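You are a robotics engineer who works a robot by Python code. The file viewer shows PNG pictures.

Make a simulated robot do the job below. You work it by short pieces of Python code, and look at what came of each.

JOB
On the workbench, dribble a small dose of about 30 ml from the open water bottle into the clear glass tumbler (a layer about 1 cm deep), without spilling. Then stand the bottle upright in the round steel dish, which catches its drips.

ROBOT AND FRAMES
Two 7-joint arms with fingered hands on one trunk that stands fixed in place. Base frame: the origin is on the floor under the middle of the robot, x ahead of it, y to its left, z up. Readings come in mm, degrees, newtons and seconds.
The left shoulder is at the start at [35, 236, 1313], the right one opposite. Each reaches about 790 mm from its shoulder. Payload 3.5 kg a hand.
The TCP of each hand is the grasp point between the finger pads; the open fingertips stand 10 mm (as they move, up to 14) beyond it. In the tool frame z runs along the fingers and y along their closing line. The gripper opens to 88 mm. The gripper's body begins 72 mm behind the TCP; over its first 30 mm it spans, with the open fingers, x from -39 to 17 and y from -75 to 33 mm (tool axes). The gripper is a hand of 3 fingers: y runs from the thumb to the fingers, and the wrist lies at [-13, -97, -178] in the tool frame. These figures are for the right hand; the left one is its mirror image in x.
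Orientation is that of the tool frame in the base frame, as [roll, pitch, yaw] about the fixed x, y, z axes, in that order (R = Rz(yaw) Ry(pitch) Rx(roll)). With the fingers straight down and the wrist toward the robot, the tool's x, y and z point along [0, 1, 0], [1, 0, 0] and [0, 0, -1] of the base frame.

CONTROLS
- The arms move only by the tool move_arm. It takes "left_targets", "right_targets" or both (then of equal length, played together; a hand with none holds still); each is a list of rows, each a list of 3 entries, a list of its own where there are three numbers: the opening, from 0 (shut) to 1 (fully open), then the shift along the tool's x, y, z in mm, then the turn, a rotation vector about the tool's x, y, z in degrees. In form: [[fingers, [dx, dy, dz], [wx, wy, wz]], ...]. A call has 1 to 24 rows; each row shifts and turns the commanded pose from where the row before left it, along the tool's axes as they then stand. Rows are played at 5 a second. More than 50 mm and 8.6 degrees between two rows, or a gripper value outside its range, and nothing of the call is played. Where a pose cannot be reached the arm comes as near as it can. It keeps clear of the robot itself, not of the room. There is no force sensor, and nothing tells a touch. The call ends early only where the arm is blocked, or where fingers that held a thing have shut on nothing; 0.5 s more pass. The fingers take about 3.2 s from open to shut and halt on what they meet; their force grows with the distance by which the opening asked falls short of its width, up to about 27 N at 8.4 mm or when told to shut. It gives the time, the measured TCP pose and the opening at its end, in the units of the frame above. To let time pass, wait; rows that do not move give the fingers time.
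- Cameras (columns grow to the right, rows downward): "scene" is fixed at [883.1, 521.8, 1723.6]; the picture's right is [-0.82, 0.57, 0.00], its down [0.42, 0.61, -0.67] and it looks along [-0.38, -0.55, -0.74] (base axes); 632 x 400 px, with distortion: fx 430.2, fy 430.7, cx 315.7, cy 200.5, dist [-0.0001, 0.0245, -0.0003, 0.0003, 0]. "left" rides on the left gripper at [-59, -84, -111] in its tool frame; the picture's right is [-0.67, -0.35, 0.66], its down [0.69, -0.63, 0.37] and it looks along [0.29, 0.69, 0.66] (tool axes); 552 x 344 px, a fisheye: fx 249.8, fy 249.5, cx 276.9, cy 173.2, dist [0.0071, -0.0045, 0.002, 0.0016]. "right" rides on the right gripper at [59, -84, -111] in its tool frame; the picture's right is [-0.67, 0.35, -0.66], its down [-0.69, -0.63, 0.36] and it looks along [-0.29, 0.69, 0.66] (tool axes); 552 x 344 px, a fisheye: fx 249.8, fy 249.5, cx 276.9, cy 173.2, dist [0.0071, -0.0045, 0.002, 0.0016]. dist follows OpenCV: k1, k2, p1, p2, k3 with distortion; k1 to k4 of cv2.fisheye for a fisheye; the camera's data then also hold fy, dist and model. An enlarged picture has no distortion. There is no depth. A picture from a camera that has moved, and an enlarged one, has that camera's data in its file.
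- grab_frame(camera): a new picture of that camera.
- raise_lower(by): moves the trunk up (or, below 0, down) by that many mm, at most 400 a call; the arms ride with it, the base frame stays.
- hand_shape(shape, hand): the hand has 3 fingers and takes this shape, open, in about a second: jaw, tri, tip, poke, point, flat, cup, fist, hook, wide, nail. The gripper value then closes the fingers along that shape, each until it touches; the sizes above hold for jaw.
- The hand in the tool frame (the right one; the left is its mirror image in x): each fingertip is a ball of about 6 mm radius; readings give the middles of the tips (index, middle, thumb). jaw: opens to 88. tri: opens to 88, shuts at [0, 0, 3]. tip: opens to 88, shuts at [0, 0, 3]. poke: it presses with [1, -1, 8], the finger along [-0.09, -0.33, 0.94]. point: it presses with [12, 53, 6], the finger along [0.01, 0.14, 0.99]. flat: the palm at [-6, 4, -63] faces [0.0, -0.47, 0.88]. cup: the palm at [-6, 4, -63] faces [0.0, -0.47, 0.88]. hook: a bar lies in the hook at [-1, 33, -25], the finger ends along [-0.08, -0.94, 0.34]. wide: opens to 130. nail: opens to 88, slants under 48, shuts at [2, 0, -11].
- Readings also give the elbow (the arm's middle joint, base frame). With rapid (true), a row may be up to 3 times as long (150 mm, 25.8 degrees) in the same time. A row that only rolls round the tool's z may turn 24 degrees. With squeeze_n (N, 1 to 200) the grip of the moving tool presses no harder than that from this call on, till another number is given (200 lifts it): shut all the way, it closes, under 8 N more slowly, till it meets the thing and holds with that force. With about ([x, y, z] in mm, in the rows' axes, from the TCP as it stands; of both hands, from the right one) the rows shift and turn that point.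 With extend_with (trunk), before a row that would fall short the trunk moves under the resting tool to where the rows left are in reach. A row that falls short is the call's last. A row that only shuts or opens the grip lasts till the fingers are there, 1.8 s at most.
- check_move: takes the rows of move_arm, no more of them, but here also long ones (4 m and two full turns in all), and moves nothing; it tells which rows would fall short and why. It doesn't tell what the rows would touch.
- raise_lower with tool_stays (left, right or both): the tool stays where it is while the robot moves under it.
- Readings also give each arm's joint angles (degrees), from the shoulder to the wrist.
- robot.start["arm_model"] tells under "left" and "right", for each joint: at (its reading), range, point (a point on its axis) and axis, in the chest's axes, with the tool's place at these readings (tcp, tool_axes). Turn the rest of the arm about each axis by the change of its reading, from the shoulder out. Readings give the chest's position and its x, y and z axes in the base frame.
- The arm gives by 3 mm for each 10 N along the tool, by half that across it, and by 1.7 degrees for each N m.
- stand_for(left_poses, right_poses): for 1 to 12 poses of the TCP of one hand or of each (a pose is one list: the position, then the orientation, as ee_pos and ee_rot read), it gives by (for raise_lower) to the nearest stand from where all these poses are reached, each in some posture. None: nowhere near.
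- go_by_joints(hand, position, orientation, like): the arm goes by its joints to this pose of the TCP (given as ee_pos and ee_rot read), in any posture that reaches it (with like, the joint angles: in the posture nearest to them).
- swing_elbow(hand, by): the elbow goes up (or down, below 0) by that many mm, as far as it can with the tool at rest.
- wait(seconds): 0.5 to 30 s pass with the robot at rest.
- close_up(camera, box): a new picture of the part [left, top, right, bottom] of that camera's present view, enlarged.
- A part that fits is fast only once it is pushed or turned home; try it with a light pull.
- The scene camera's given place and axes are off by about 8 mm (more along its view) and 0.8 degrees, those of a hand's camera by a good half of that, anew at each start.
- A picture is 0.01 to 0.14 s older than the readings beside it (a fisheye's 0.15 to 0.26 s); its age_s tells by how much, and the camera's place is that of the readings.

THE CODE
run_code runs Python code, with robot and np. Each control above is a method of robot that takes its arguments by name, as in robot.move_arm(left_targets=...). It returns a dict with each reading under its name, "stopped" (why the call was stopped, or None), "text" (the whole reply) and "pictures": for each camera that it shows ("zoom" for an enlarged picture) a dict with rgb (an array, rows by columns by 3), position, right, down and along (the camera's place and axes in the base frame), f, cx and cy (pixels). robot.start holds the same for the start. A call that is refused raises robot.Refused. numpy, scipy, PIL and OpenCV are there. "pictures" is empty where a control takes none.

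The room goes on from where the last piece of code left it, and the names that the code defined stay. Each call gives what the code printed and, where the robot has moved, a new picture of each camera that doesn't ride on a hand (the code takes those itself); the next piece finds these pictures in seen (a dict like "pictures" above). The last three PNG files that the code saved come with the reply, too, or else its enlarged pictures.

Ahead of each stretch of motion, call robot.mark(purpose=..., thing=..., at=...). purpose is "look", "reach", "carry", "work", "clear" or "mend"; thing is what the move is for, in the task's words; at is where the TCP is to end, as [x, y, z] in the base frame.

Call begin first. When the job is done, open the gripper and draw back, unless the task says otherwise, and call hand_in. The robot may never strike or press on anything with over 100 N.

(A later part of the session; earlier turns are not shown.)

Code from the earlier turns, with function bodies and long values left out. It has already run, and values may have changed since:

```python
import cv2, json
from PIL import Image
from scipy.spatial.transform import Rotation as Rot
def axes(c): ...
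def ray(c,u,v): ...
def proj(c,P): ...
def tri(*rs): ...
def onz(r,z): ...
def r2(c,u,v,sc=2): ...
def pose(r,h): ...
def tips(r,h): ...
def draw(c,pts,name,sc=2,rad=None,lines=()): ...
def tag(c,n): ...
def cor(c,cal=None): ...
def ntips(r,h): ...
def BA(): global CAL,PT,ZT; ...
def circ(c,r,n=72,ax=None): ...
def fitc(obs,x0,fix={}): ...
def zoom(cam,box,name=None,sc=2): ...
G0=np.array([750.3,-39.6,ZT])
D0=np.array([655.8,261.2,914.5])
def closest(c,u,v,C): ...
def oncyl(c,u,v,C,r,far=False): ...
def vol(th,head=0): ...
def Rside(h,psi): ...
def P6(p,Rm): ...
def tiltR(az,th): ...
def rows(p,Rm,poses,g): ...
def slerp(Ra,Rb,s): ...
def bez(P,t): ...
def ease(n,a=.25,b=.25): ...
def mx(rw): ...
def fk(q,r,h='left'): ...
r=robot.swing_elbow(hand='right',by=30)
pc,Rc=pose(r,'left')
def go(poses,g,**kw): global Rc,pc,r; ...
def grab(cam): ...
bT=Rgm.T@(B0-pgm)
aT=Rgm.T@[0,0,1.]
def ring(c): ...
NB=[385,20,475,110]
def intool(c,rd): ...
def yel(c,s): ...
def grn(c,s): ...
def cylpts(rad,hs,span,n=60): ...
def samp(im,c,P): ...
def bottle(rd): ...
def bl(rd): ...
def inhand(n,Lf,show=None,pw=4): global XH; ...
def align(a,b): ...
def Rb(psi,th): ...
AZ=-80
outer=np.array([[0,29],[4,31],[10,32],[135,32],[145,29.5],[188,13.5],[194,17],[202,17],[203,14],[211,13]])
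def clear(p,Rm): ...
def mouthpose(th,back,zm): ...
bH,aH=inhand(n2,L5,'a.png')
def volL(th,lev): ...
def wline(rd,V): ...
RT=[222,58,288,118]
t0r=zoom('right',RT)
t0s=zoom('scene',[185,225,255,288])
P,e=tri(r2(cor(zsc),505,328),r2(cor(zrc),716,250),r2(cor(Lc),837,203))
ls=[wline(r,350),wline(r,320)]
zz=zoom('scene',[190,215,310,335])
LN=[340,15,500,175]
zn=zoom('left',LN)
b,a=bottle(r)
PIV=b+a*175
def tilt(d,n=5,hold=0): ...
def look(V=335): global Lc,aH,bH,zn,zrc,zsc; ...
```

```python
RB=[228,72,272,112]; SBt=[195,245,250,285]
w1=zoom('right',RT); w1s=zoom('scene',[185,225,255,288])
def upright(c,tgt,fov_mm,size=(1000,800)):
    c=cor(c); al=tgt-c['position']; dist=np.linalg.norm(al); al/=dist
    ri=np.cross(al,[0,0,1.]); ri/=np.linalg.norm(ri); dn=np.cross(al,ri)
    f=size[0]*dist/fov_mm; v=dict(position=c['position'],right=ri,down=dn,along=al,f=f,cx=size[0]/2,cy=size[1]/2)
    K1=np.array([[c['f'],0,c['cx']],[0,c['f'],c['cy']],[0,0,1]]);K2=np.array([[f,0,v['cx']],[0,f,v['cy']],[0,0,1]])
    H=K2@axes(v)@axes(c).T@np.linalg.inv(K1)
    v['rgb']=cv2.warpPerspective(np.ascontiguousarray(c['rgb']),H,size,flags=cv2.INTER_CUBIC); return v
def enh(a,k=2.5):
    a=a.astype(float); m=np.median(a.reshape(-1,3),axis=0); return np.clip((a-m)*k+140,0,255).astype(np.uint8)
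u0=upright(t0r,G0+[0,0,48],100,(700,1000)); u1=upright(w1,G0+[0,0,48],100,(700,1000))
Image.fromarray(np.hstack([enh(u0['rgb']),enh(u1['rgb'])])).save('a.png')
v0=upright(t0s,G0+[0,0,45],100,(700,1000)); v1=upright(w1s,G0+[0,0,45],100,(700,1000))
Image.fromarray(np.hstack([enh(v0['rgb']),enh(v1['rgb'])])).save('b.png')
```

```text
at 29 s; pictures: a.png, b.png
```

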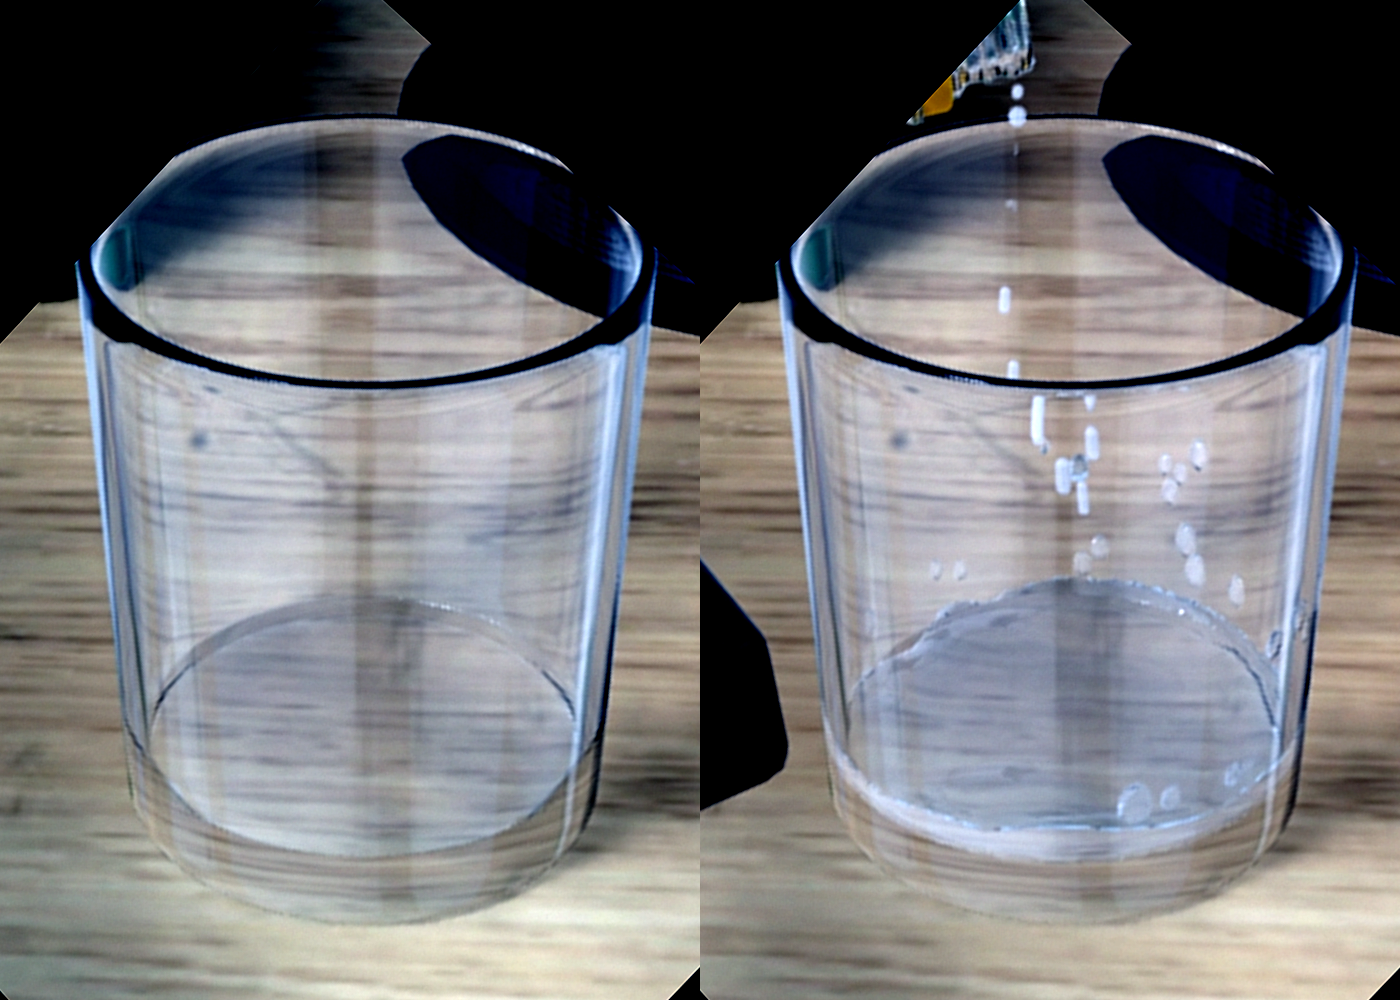

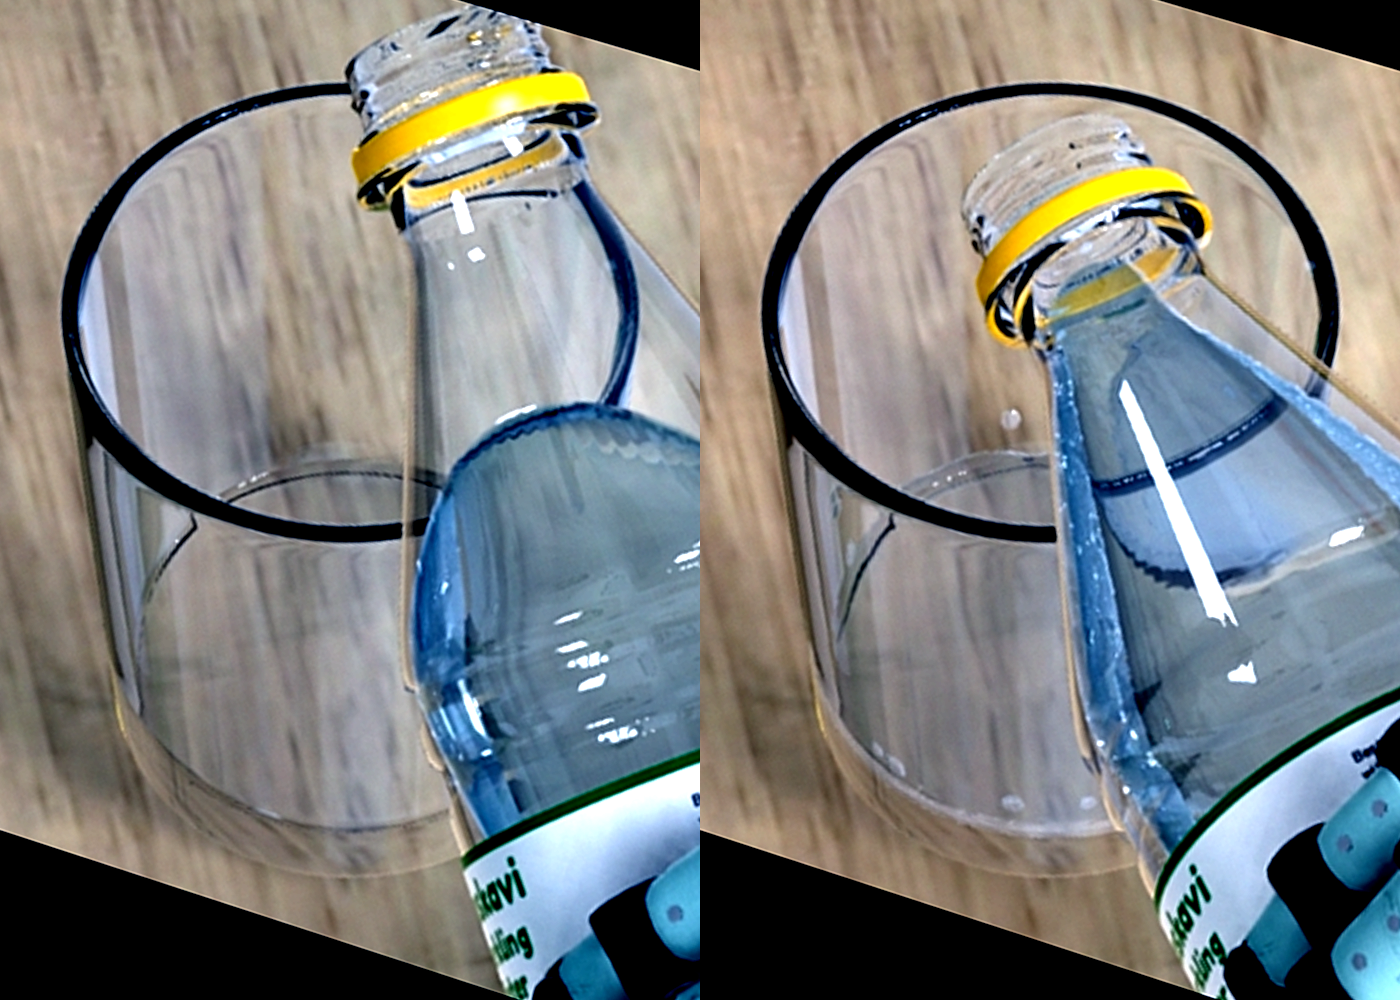

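```python
def meas():
    global w1,u1
    w1=zoom('right',RT); u1=upright(w1,G0+[0,0,48],100,(700,1000))
    im=np.hstack([enh(u0['rgb']),enh(u1['rgb'])])
    cv2.imwrite('a.png',im[...,::-1])
meas()
print(proj(u1,[G0+[-32,0,10],G0+[-32,0,20],G0+[32,0,10],G0+[32,0,20],G0+[0,32,15],G0+[0,-32,15]]))
```

```text
[[342.36 848.91]
 [342.28 791.92]
 [356.92 596.89]
 [356.98 542.96]
 [133.73 684.88]
 [566.99 693.29]]
at 32 s; pictures: a.png
```

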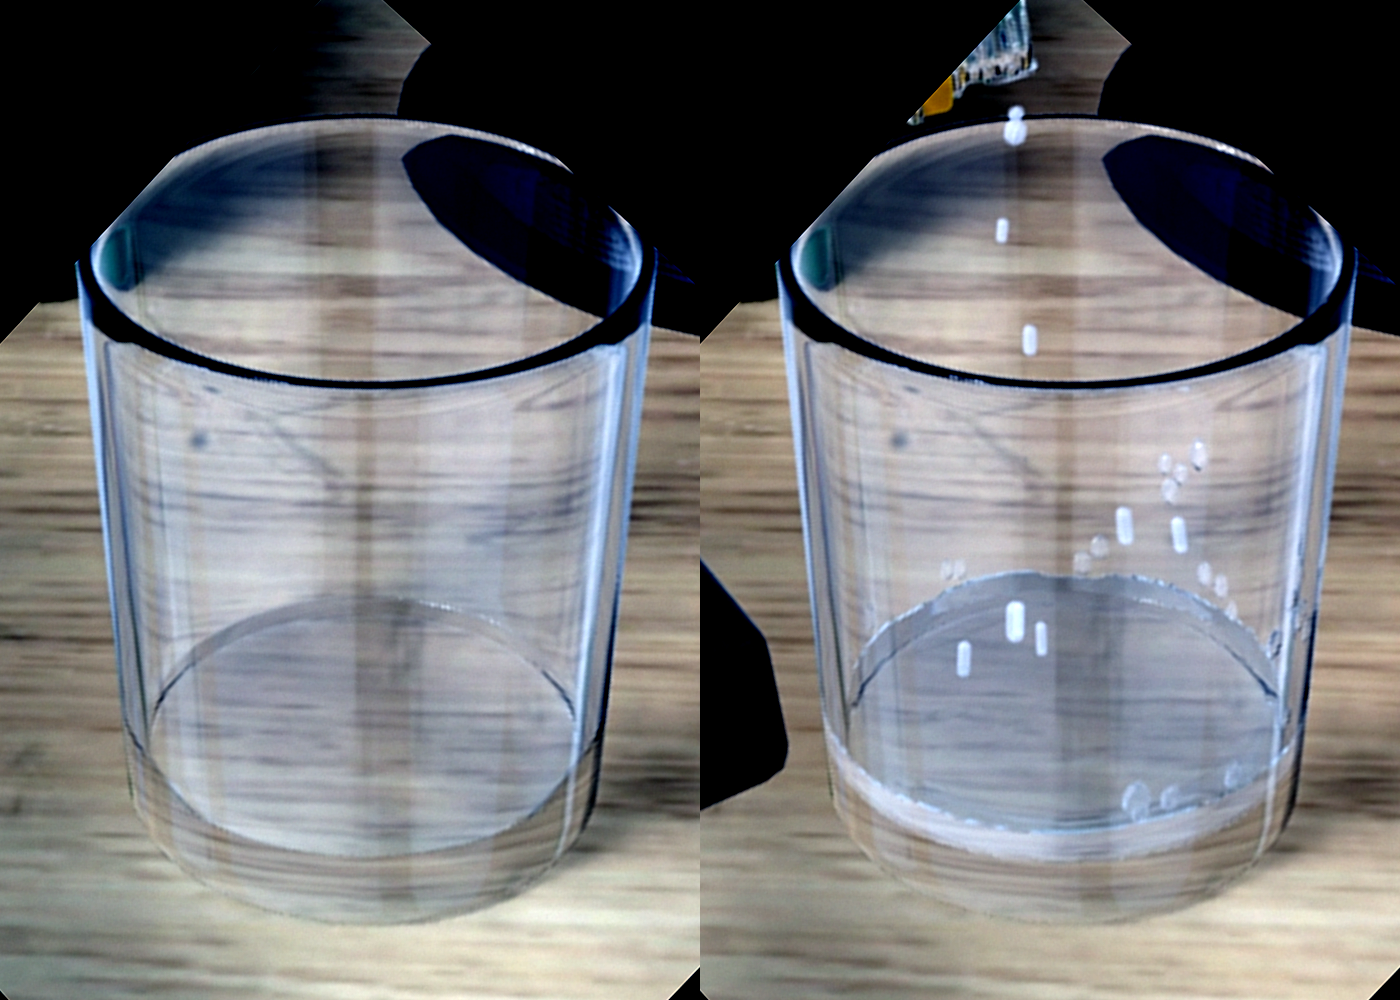

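```python
tilt(0.35,4,5); meas()
```

```text
t 36.4 stopped None pos [ 730.4   91.6 1009.5] err [-0.37 -0.08  2.28] [ 0.19 -0.13 -0.1 ] open 49.2
  q [67.7, 23.3, -47.2, 75.1, 2.3, -80.9, 104.1] elbow [342.5, 276.8, 1028.5] R elbow [187.7, -363.5, 1418.3] chest [16.3, -0.5, 1147.6]
at 37 s; pictures: scene, a.png
```

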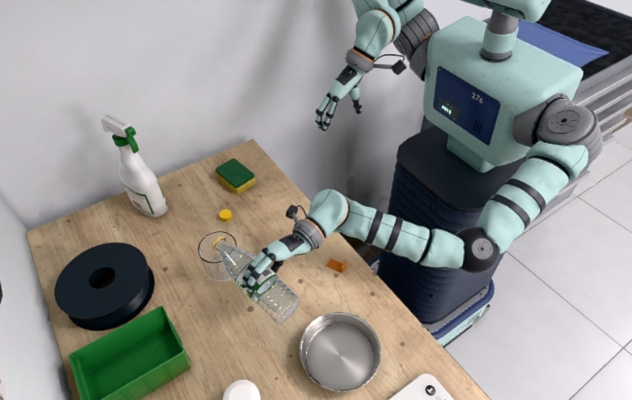

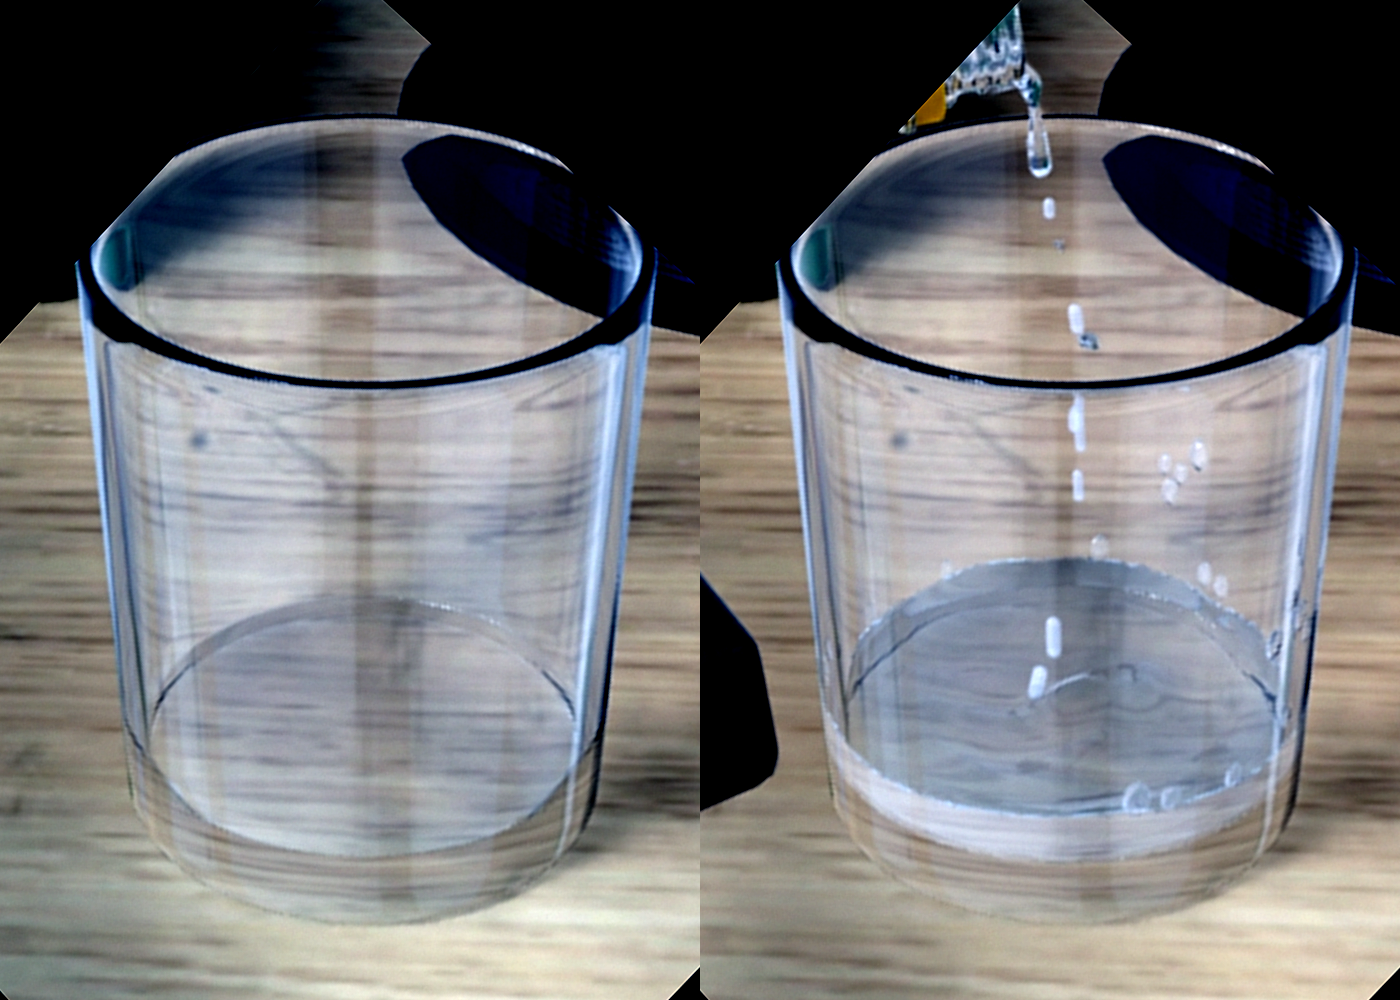

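```python
tilt(-5,5,3); meas()
```

```text
t 41.0 stopped None pos [ 728.9   90.7 1000.9] err [-2.2   0.92  1.49] [0.12 0.12 0.03] open 49.2
  q [66.8, 23.1, -47.0, 75.0, 1.5, -80.1, 109.1] elbow [339.2, 275.3, 1018.2] R elbow [189.3, -366.7, 1422.2] chest [15.3, 0.1, 1148.5]
at 41 s; pictures: scene, a.png
```

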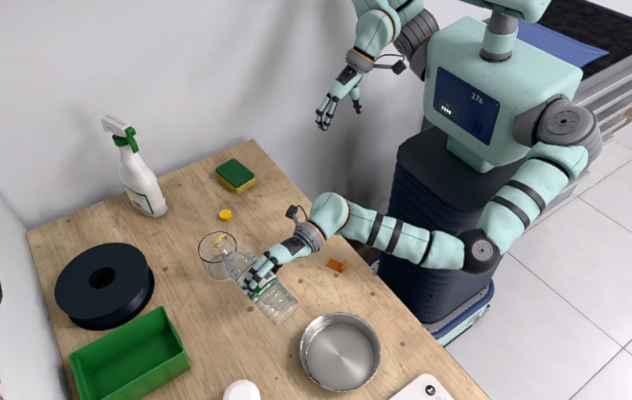

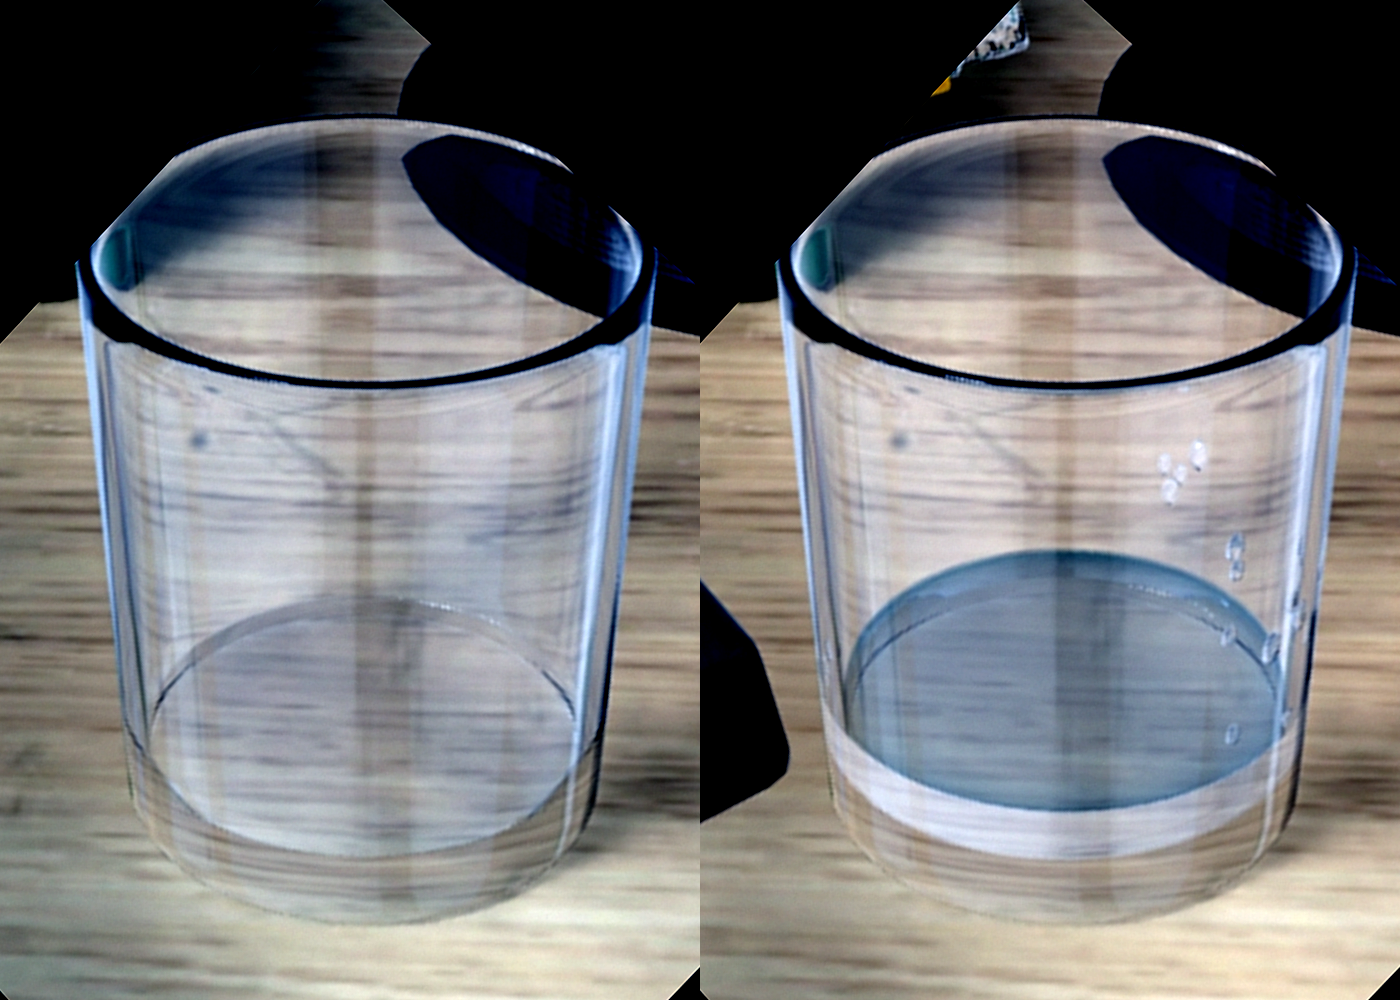

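```python
w2=zoom('right',[226,70,274,116]); u2=upright(w2,G0+[0,0,15],84,(1260,900))
Image.fromarray(enh(u2['rgb'],2)).save('a.png')
print(proj(u2,[G0+[-33,0,10],G0+[-33.5,0,20],G0+[33,0,10],G0+[33.5,0,20],G0+[0,33,15],G0+[0,-33,15]]))
n=zoom('left',NB); Lc=grab('left'); bH,aH=inhand(n,Lc,'b.png'); print(clear(*pose(r,'left')))
zz=zoom('scene',[165,205,325,306],'c.png')
```

```text
[[ 612.56  812.28]
 [ 612.09  691.37]
 [ 645.8   237.96]
 [ 646.19  114.49]
 [ 136.1   440.42]
 [1125.55  459.62]]
in-hand [ 0.3  -0.07  0.06 -0.59 -4.45 -0.58] cost 11.15 base [82.59 -0.74  1.35] mouth [-127.71    1.71  -15.63]
[  76.63   53.82   10.67   35.9    80.87  749.09  -31.91 1034.32 1051.48]
at 42 s; pictures: a.png, b.png, c.png
```

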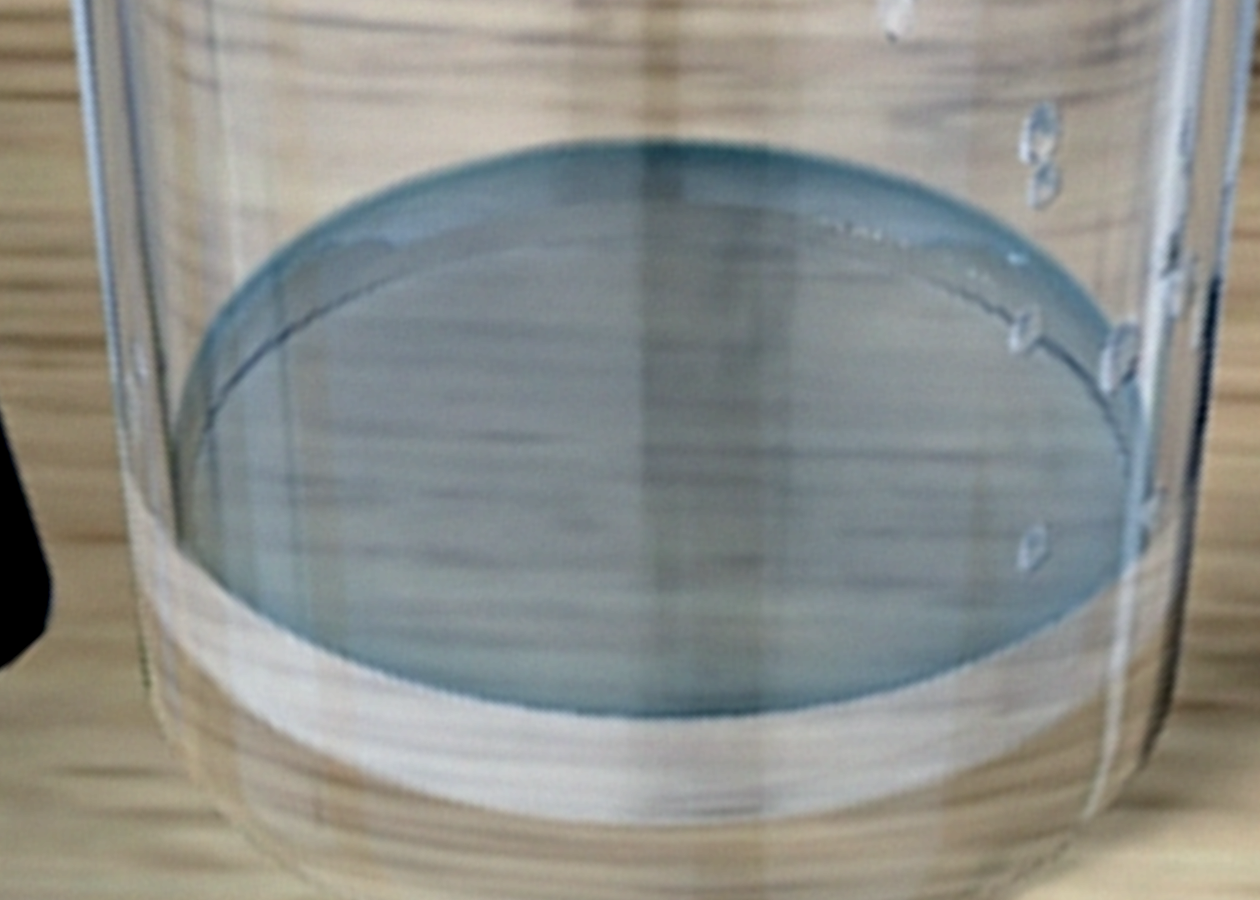

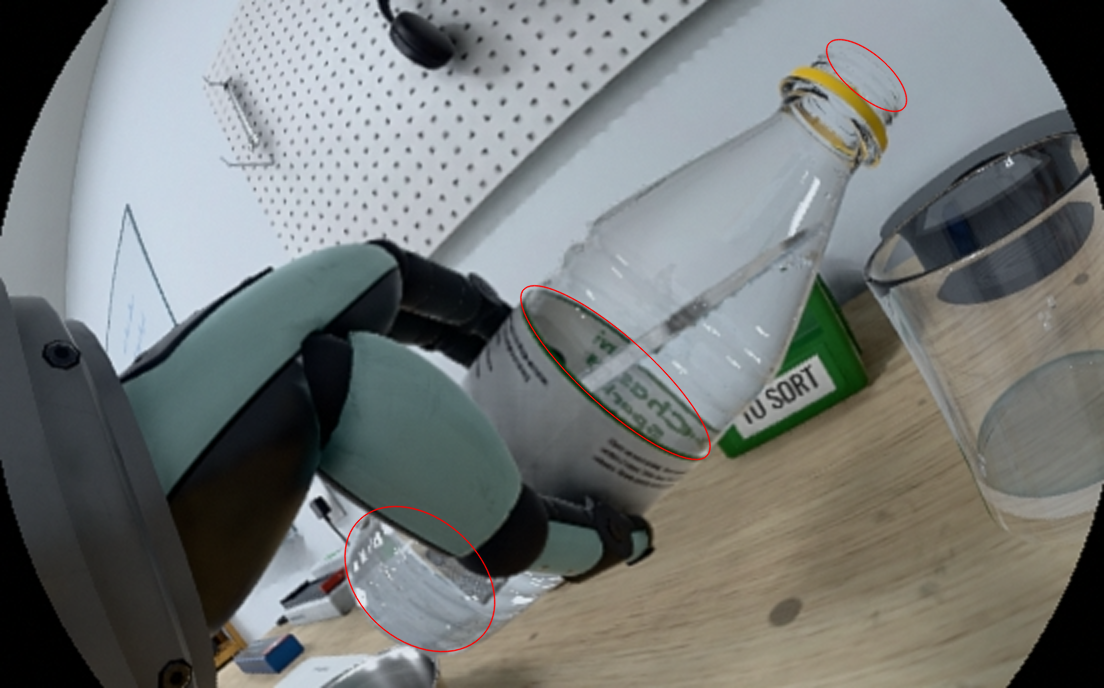

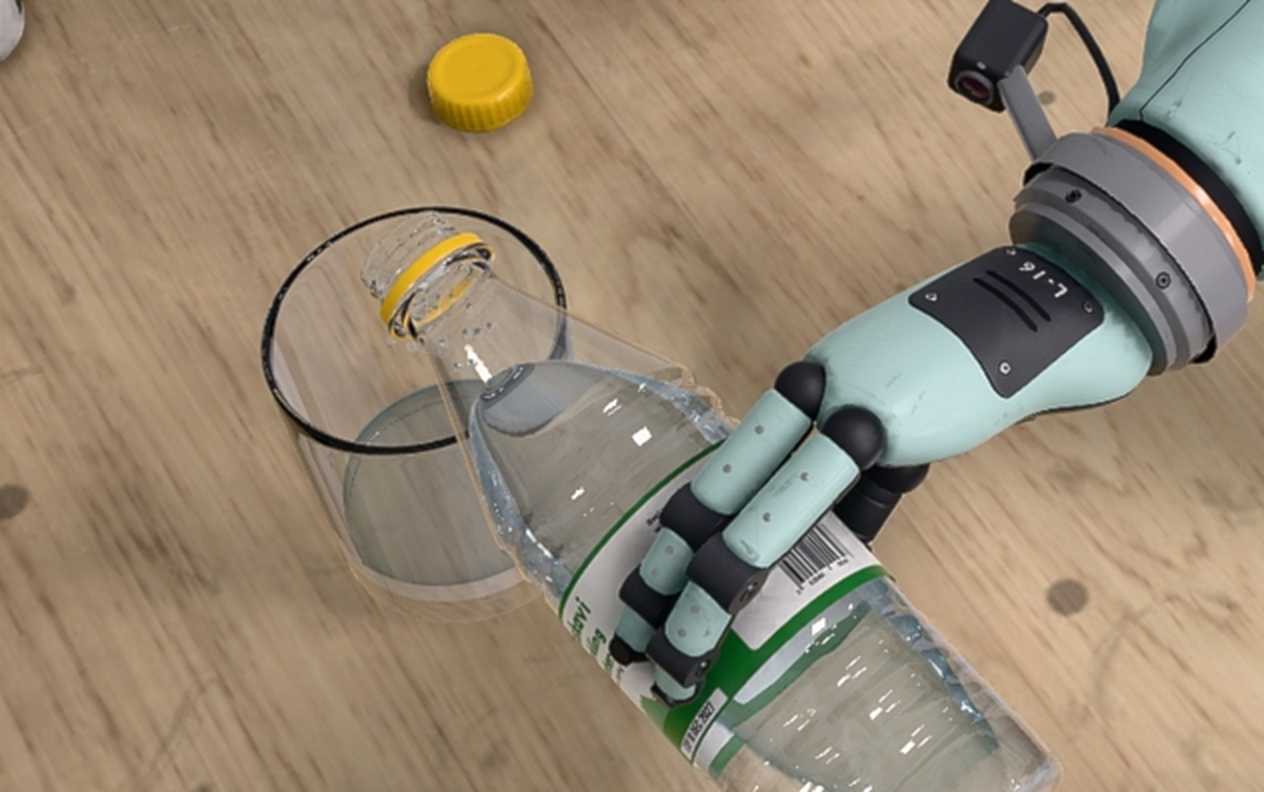

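```python
bS,aS=bH.copy(),aH.copy()
Rq=Rot.from_rotvec(np.radians([0,-4.0,0.3])).as_matrix(); bU,aU=Rq@bT+[1,0,0],Rq@aT
PD=-35
RD=Rside('left',PD)@align(aU,np.array([-1.,0,0]))
pD=D0+[0,0,14]-RD@bU
p0,R0_=pc.copy(),Rc.copy()
N=30; s1=ease(N,.2,.3)
t=(np.arange(N)+.5)/N; v=np.clip(np.minimum(t/.17,(.7-t)/.22),0,1); s2=np.cumsum(v)/v.sum()
path=[(bez([p0,p0+[-3,5,75],pD+[8,-20,85],pD+[0,0,55],pD],a),slerp(R0_,RD,b)) for a,b in zip(s1,s2)]
def rimclear(p,Rm):
    b=p+Rm@bH;a=Rm@aH
    P=np.vstack([circ(b+a*h,np.interp(h,*outer.T),48,a) for h in np.arange(0,60,3)]+[circ(b,x,48,a) for x in(0,8,16,24)])
    return np.hypot(np.maximum(np.abs(np.linalg.norm(P[:,:2]-D0[:2],axis=1)-71)-5,0),np.maximum(P[:,2]-945,0)).min()
print(np.array([np.r_[q[0],clear(*q)[[0,1,2,8]],rimclear(*q)] for q in path])); rw=rows(pc,Rc,path,0); print(mx(rw))
print(robot.check_move(left_targets=rows(pc,Rc,path[1::2]+[(pD-[0,0,16],RD)],0))['text'])
```

```text
[[ 731.05   89.87 1000.52   75.99   52.68   10.4  1050.69   37.12]
 [ 730.85   90.26 1003.79   74.49   54.19   15.15 1053.76   38.24]
 [ 730.34   91.33 1009.06   71.99   56.48   22.96 1058.61   39.8 ]
 [ 729.28   93.66 1016.08   68.49   59.48   33.57 1064.86   41.39]
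 [ 727.39   97.93 1024.48   63.98   63.01   46.98 1071.97   42.59]
 [ 724.4   104.81 1033.8    58.88   66.98   63.37 1079.44   43.05]
 [ 720.45  114.01 1042.78   53.77   71.1    80.79 1086.16   42.62]
 [ 715.94  124.55 1050.53   48.67   74.53   98.68 1091.27   41.79]
 [ 711.05  136.05 1057.07   43.56   77.34  116.7  1094.79   40.9 ]
 [ 705.93  148.13 1062.41   38.45   79.56  134.18 1096.78   40.23]
 [ 700.72  160.48 1066.57   33.35   81.23  150.61 1097.27   39.99]
 [ 695.53  172.78 1069.57   28.24   82.4   165.72 1096.3    40.23]
 [ 690.48  184.8  1071.43   23.14   83.09  179.21 1093.95   40.76]
 [ 685.65  196.29 1072.17   18.03   83.36  190.79 1090.26   41.02]
 [ 681.13  207.07 1071.83   13.     83.21  200.26 1085.36   40.89]
 [ 676.98  216.98 1070.43    8.75   82.49  207.99 1079.99   40.52]
 [ 673.26  225.89 1068.      5.27   80.97  214.46 1074.26   39.89]
 [ 670.    233.72 1064.59    2.57   78.46  220.05 1068.24   38.93]
 [ 667.22  240.4  1060.23    0.68   74.84  225.11 1062.01   37.65]
 [ 664.92  245.93 1054.95    0.6    69.52  229.72 1055.6    36.24]
 [ 663.11  250.3  1048.8     0.96   63.17  233.97 1049.07   35.07]
 [ 661.83  253.42 1042.23    0.96   56.61  237.33 1042.51   34.39]
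 [ 661.01  255.41 1035.86    0.96   50.24  239.47 1036.14   33.69]
 [ 660.52  256.6  1029.92    0.96   44.3   240.76 1030.2    33.23]
 [ 660.25  257.27 1024.61    0.96   38.99  241.48 1024.89   32.89]
 [ 660.11  257.61 1020.08    0.96   34.45  241.84 1020.35   32.64]
 [ 660.05  257.75 1016.44    0.96   30.82  242.   1016.72   32.63]
 [ 660.03  257.81 1013.79    0.96   28.16  242.05 1014.06   32.65]
 [ 660.03  257.82 1012.17    0.96   26.55  242.07 1012.44   32.66]
 [ 660.03  257.82 1011.63    0.96   26.    242.07 1011.9    32.66]]
([1.1, 3.3, 5.4, 7.5, 9.6, 12.0, 13.4, 13.8, 14.1, 14.2, 14.0, 13.7, 13.2, 12.5, 11.7, 10.8, 10.0, 9.1, 8.5, 8.0, 7.8, 7.4, 6.7, 6.1, 5.4, 4.5, 3.6, 2.7, 1.6, 0.5], [0.5, 1.5, 2.5, 3.5, 4.5, 5.1, 5.1, 5.1, 5.1, 5.1, 5.1, 5.1, 5.1, 5.1, 5.0, 4.3, 3.5, 2.7, 1.9, 1.2, 0.4, 0.0, 0.0, 0.0, 0.0, 0.0, 0.0, 0.0, 0.0, 0.0])
every row is in reach
left fingertips at the last pose, as now bent (base frame): [[680.0, 283.0, 1001.0], [679.0, 284.0, 988.0], [642.0, 229.0, 999.0]]
at 42 s; pictures: scene
```

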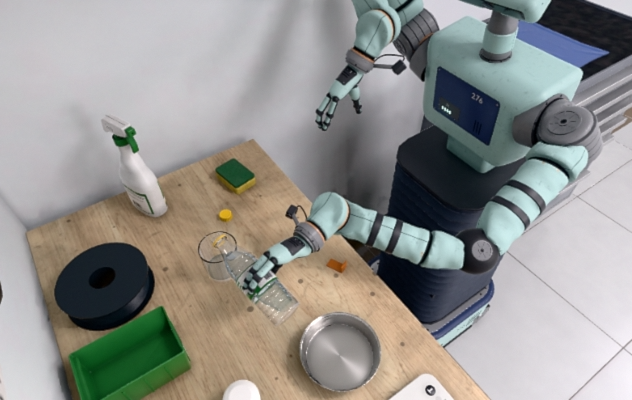

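```python
N=24; s1=ease(N,.2,.3)
t=(np.arange(N)+.5)/N; v=np.clip(np.minimum(t/.2,(.8-t)/.25),0,1); s2=np.cumsum(v)/v.sum()
path=[(bez([p0,p0+[-3,5,65],pD+[8,-25,75],pD+[0,0,50],pD],a),slerp(R0_,RD,b)) for a,b in zip(s1,s2)]
cl=[rimclear(*q) for q in path]; print(min(cl), min(clear(*q)[2] for q in path))
assert min(cl)>25
robot.mark(purpose='carry',thing='water bottle upright into the round steel dish',at=[float(v) for v in pD-[0,0,14]])
go(path,0)
n=zoom('left',NB); Lc=grab('left'); bH,aH=inhand(n,Lc,'a.png'); print(bottle(r),r['left_fingertips'])
zz=zoom('scene',[285,265,420,398]); draw(cor(zz),None,'b.png',lines=bl(r)+[circ(D0,63)])
R3=grab('right'); print(proj(cor(R3),[D0,D0+[0,0,200]])); draw(cor(R3),None,'c.png',lines=bl(r))
```

```text
32.58837456547429 10.854457608113357
t 47.4 stopped None pos [ 659.1  258.3 1013.9] err [-0.93  0.48  2.27] [ 0.11 -0.03 -0.1 ] open 49.1
  q [30.5, 33.4, -11.0, 102.1, 2.4, -45.4, 143.4] elbow [203.2, 384.8, 920.9] R elbow [189.3, -367.3, 1422.1] chest [15.4, 1.5, 1147.9]
in-hand [ 1.11 -0.12  0.06 -0.51 -3.15  0.47] cost 7.15 base [83.41  0.72 -0.53] mouth [-127.24   -0.67  -12.7 ]
(array([654.02, 262.6 , 930.75]), array([ 0.01, -0.01,  1.  ])) [[-4.4, 32.9, 2.9], [10.5, 33.7, 2.7], [0.3, -33.7, 3.0]]
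[[130.05  11.11]
 [174.44 -77.1 ]]
at 47 s; pictures: scene, a.png, b.png, c.png
```

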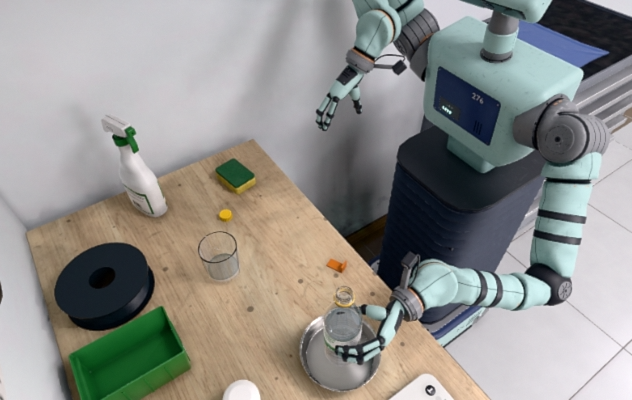

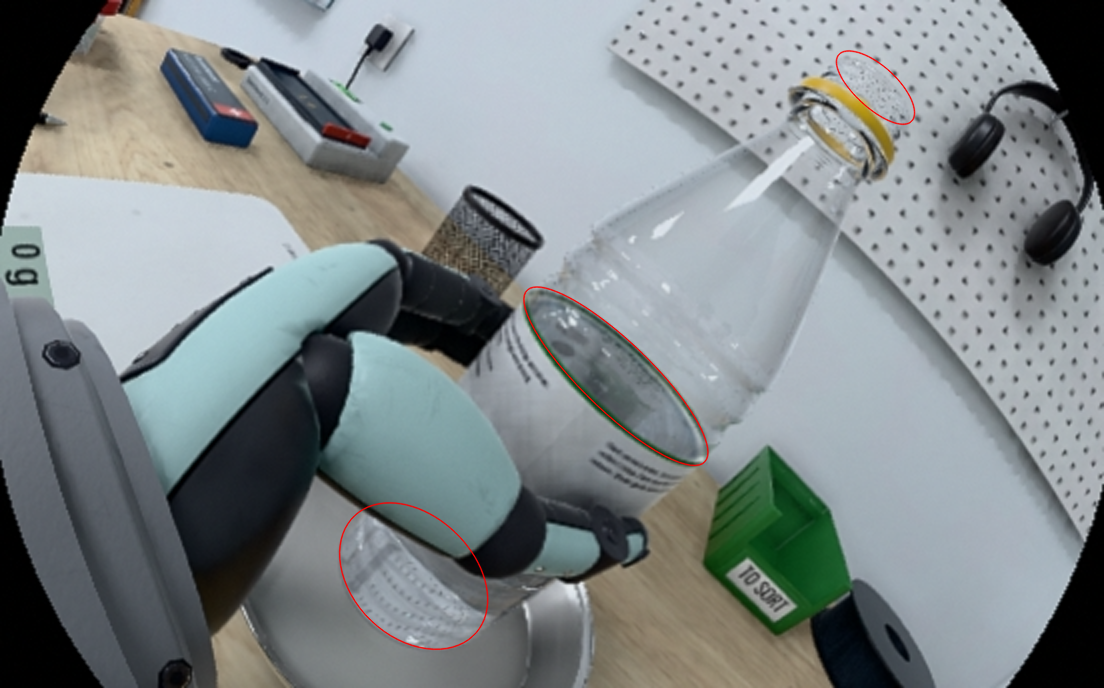

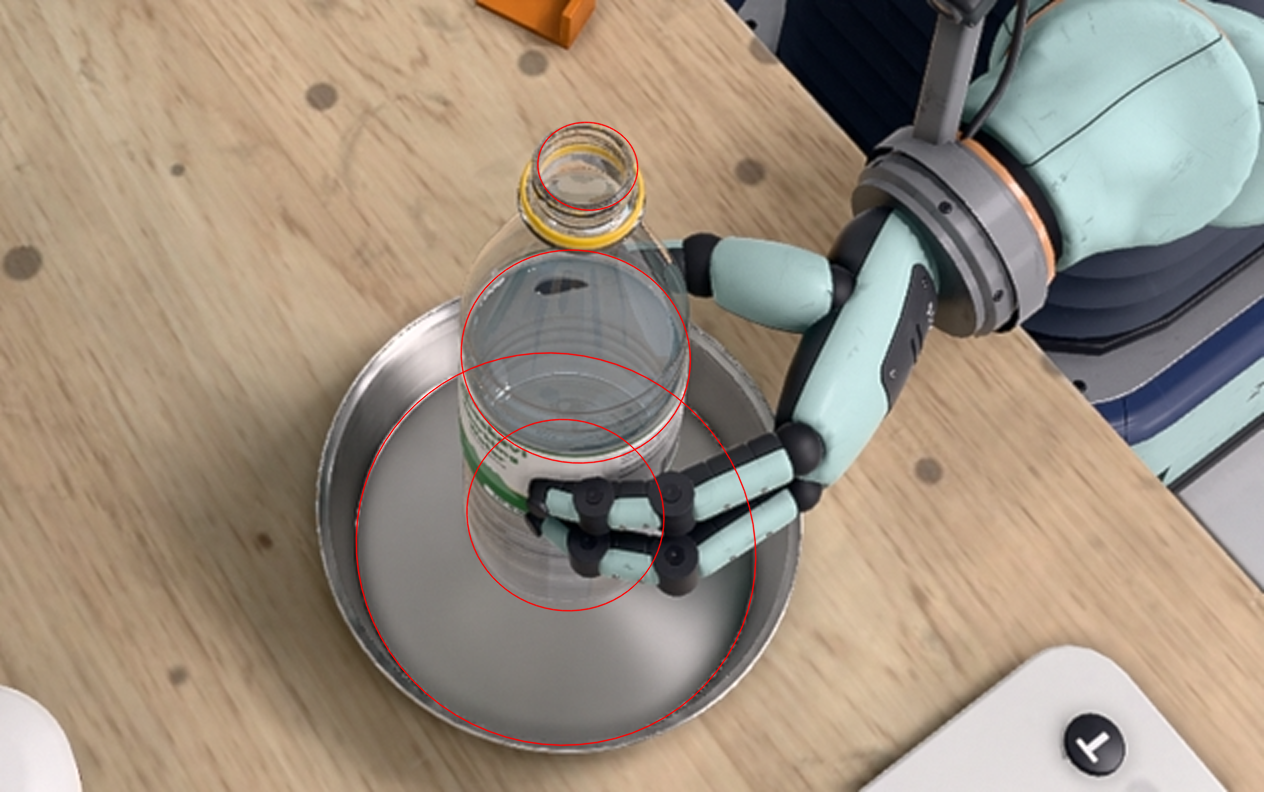

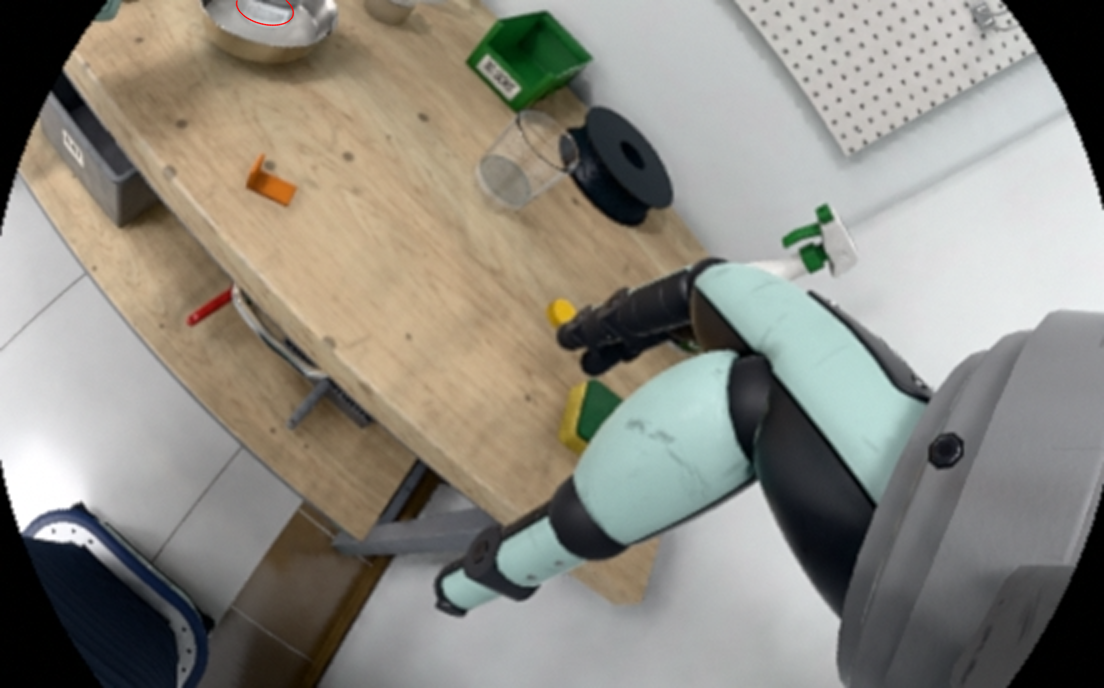

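```python
b,a=bottle(r); dR=align(a,np.array([0,0,1.])); pm,Rm=pose(r,'left')
R1_=dR@Rc; p1=pc+(np.array([D0[0],D0[1],912.0])-(pm+dR@Rm@bH)); print(p1-pc)
p0,R0_=pc.copy(),Rc.copy()
go([(p0+(p1-p0)*s,slerp(R0_,R1_,min(1,s*1.3))) for s in ease(7,.25,.65)],0)
n=zoom('left',NB); Lc=grab('left'); bH,aH=inhand(n,Lc,'a.png'); print(bottle(r),r['left_fingertips'])
zz=zoom('scene',[285,265,420,398],'b.png')
zq=zoom('right',[98,0,172,45],'c.png')
```

```text
[  0.97  -0.31 -18.66]
t 48.9 stopped None pos [659.3 257.6 998.4] err [-1.7   0.09  5.43] [ 0.19 -0.35 -0.1 ] open 49.1
  q [29.1, 31.1, -10.5, 100.0, -2.2, -41.0, 143.5] elbow [197.7, 377.6, 911.7] R elbow [189.3, -367.3, 1422.1] chest [15.4, 1.5, 1148.3]
in-hand [ 0.42 -0.11  0.06 -0.35 -3.13  0.73] cost 6.95 base [82.71  1.11 -0.55] mouth [-127.93   -1.2   -12.67]
(array([655.73, 261.25, 915.84]), array([-0.01, -0.01,  1.  ])) [[-4.9, 33.4, 2.9], [8.5, 34.6, 3.0], [-0.3, -33.4, 2.5]]
at 49 s; pictures: scene, a.png, b.png, c.png
```

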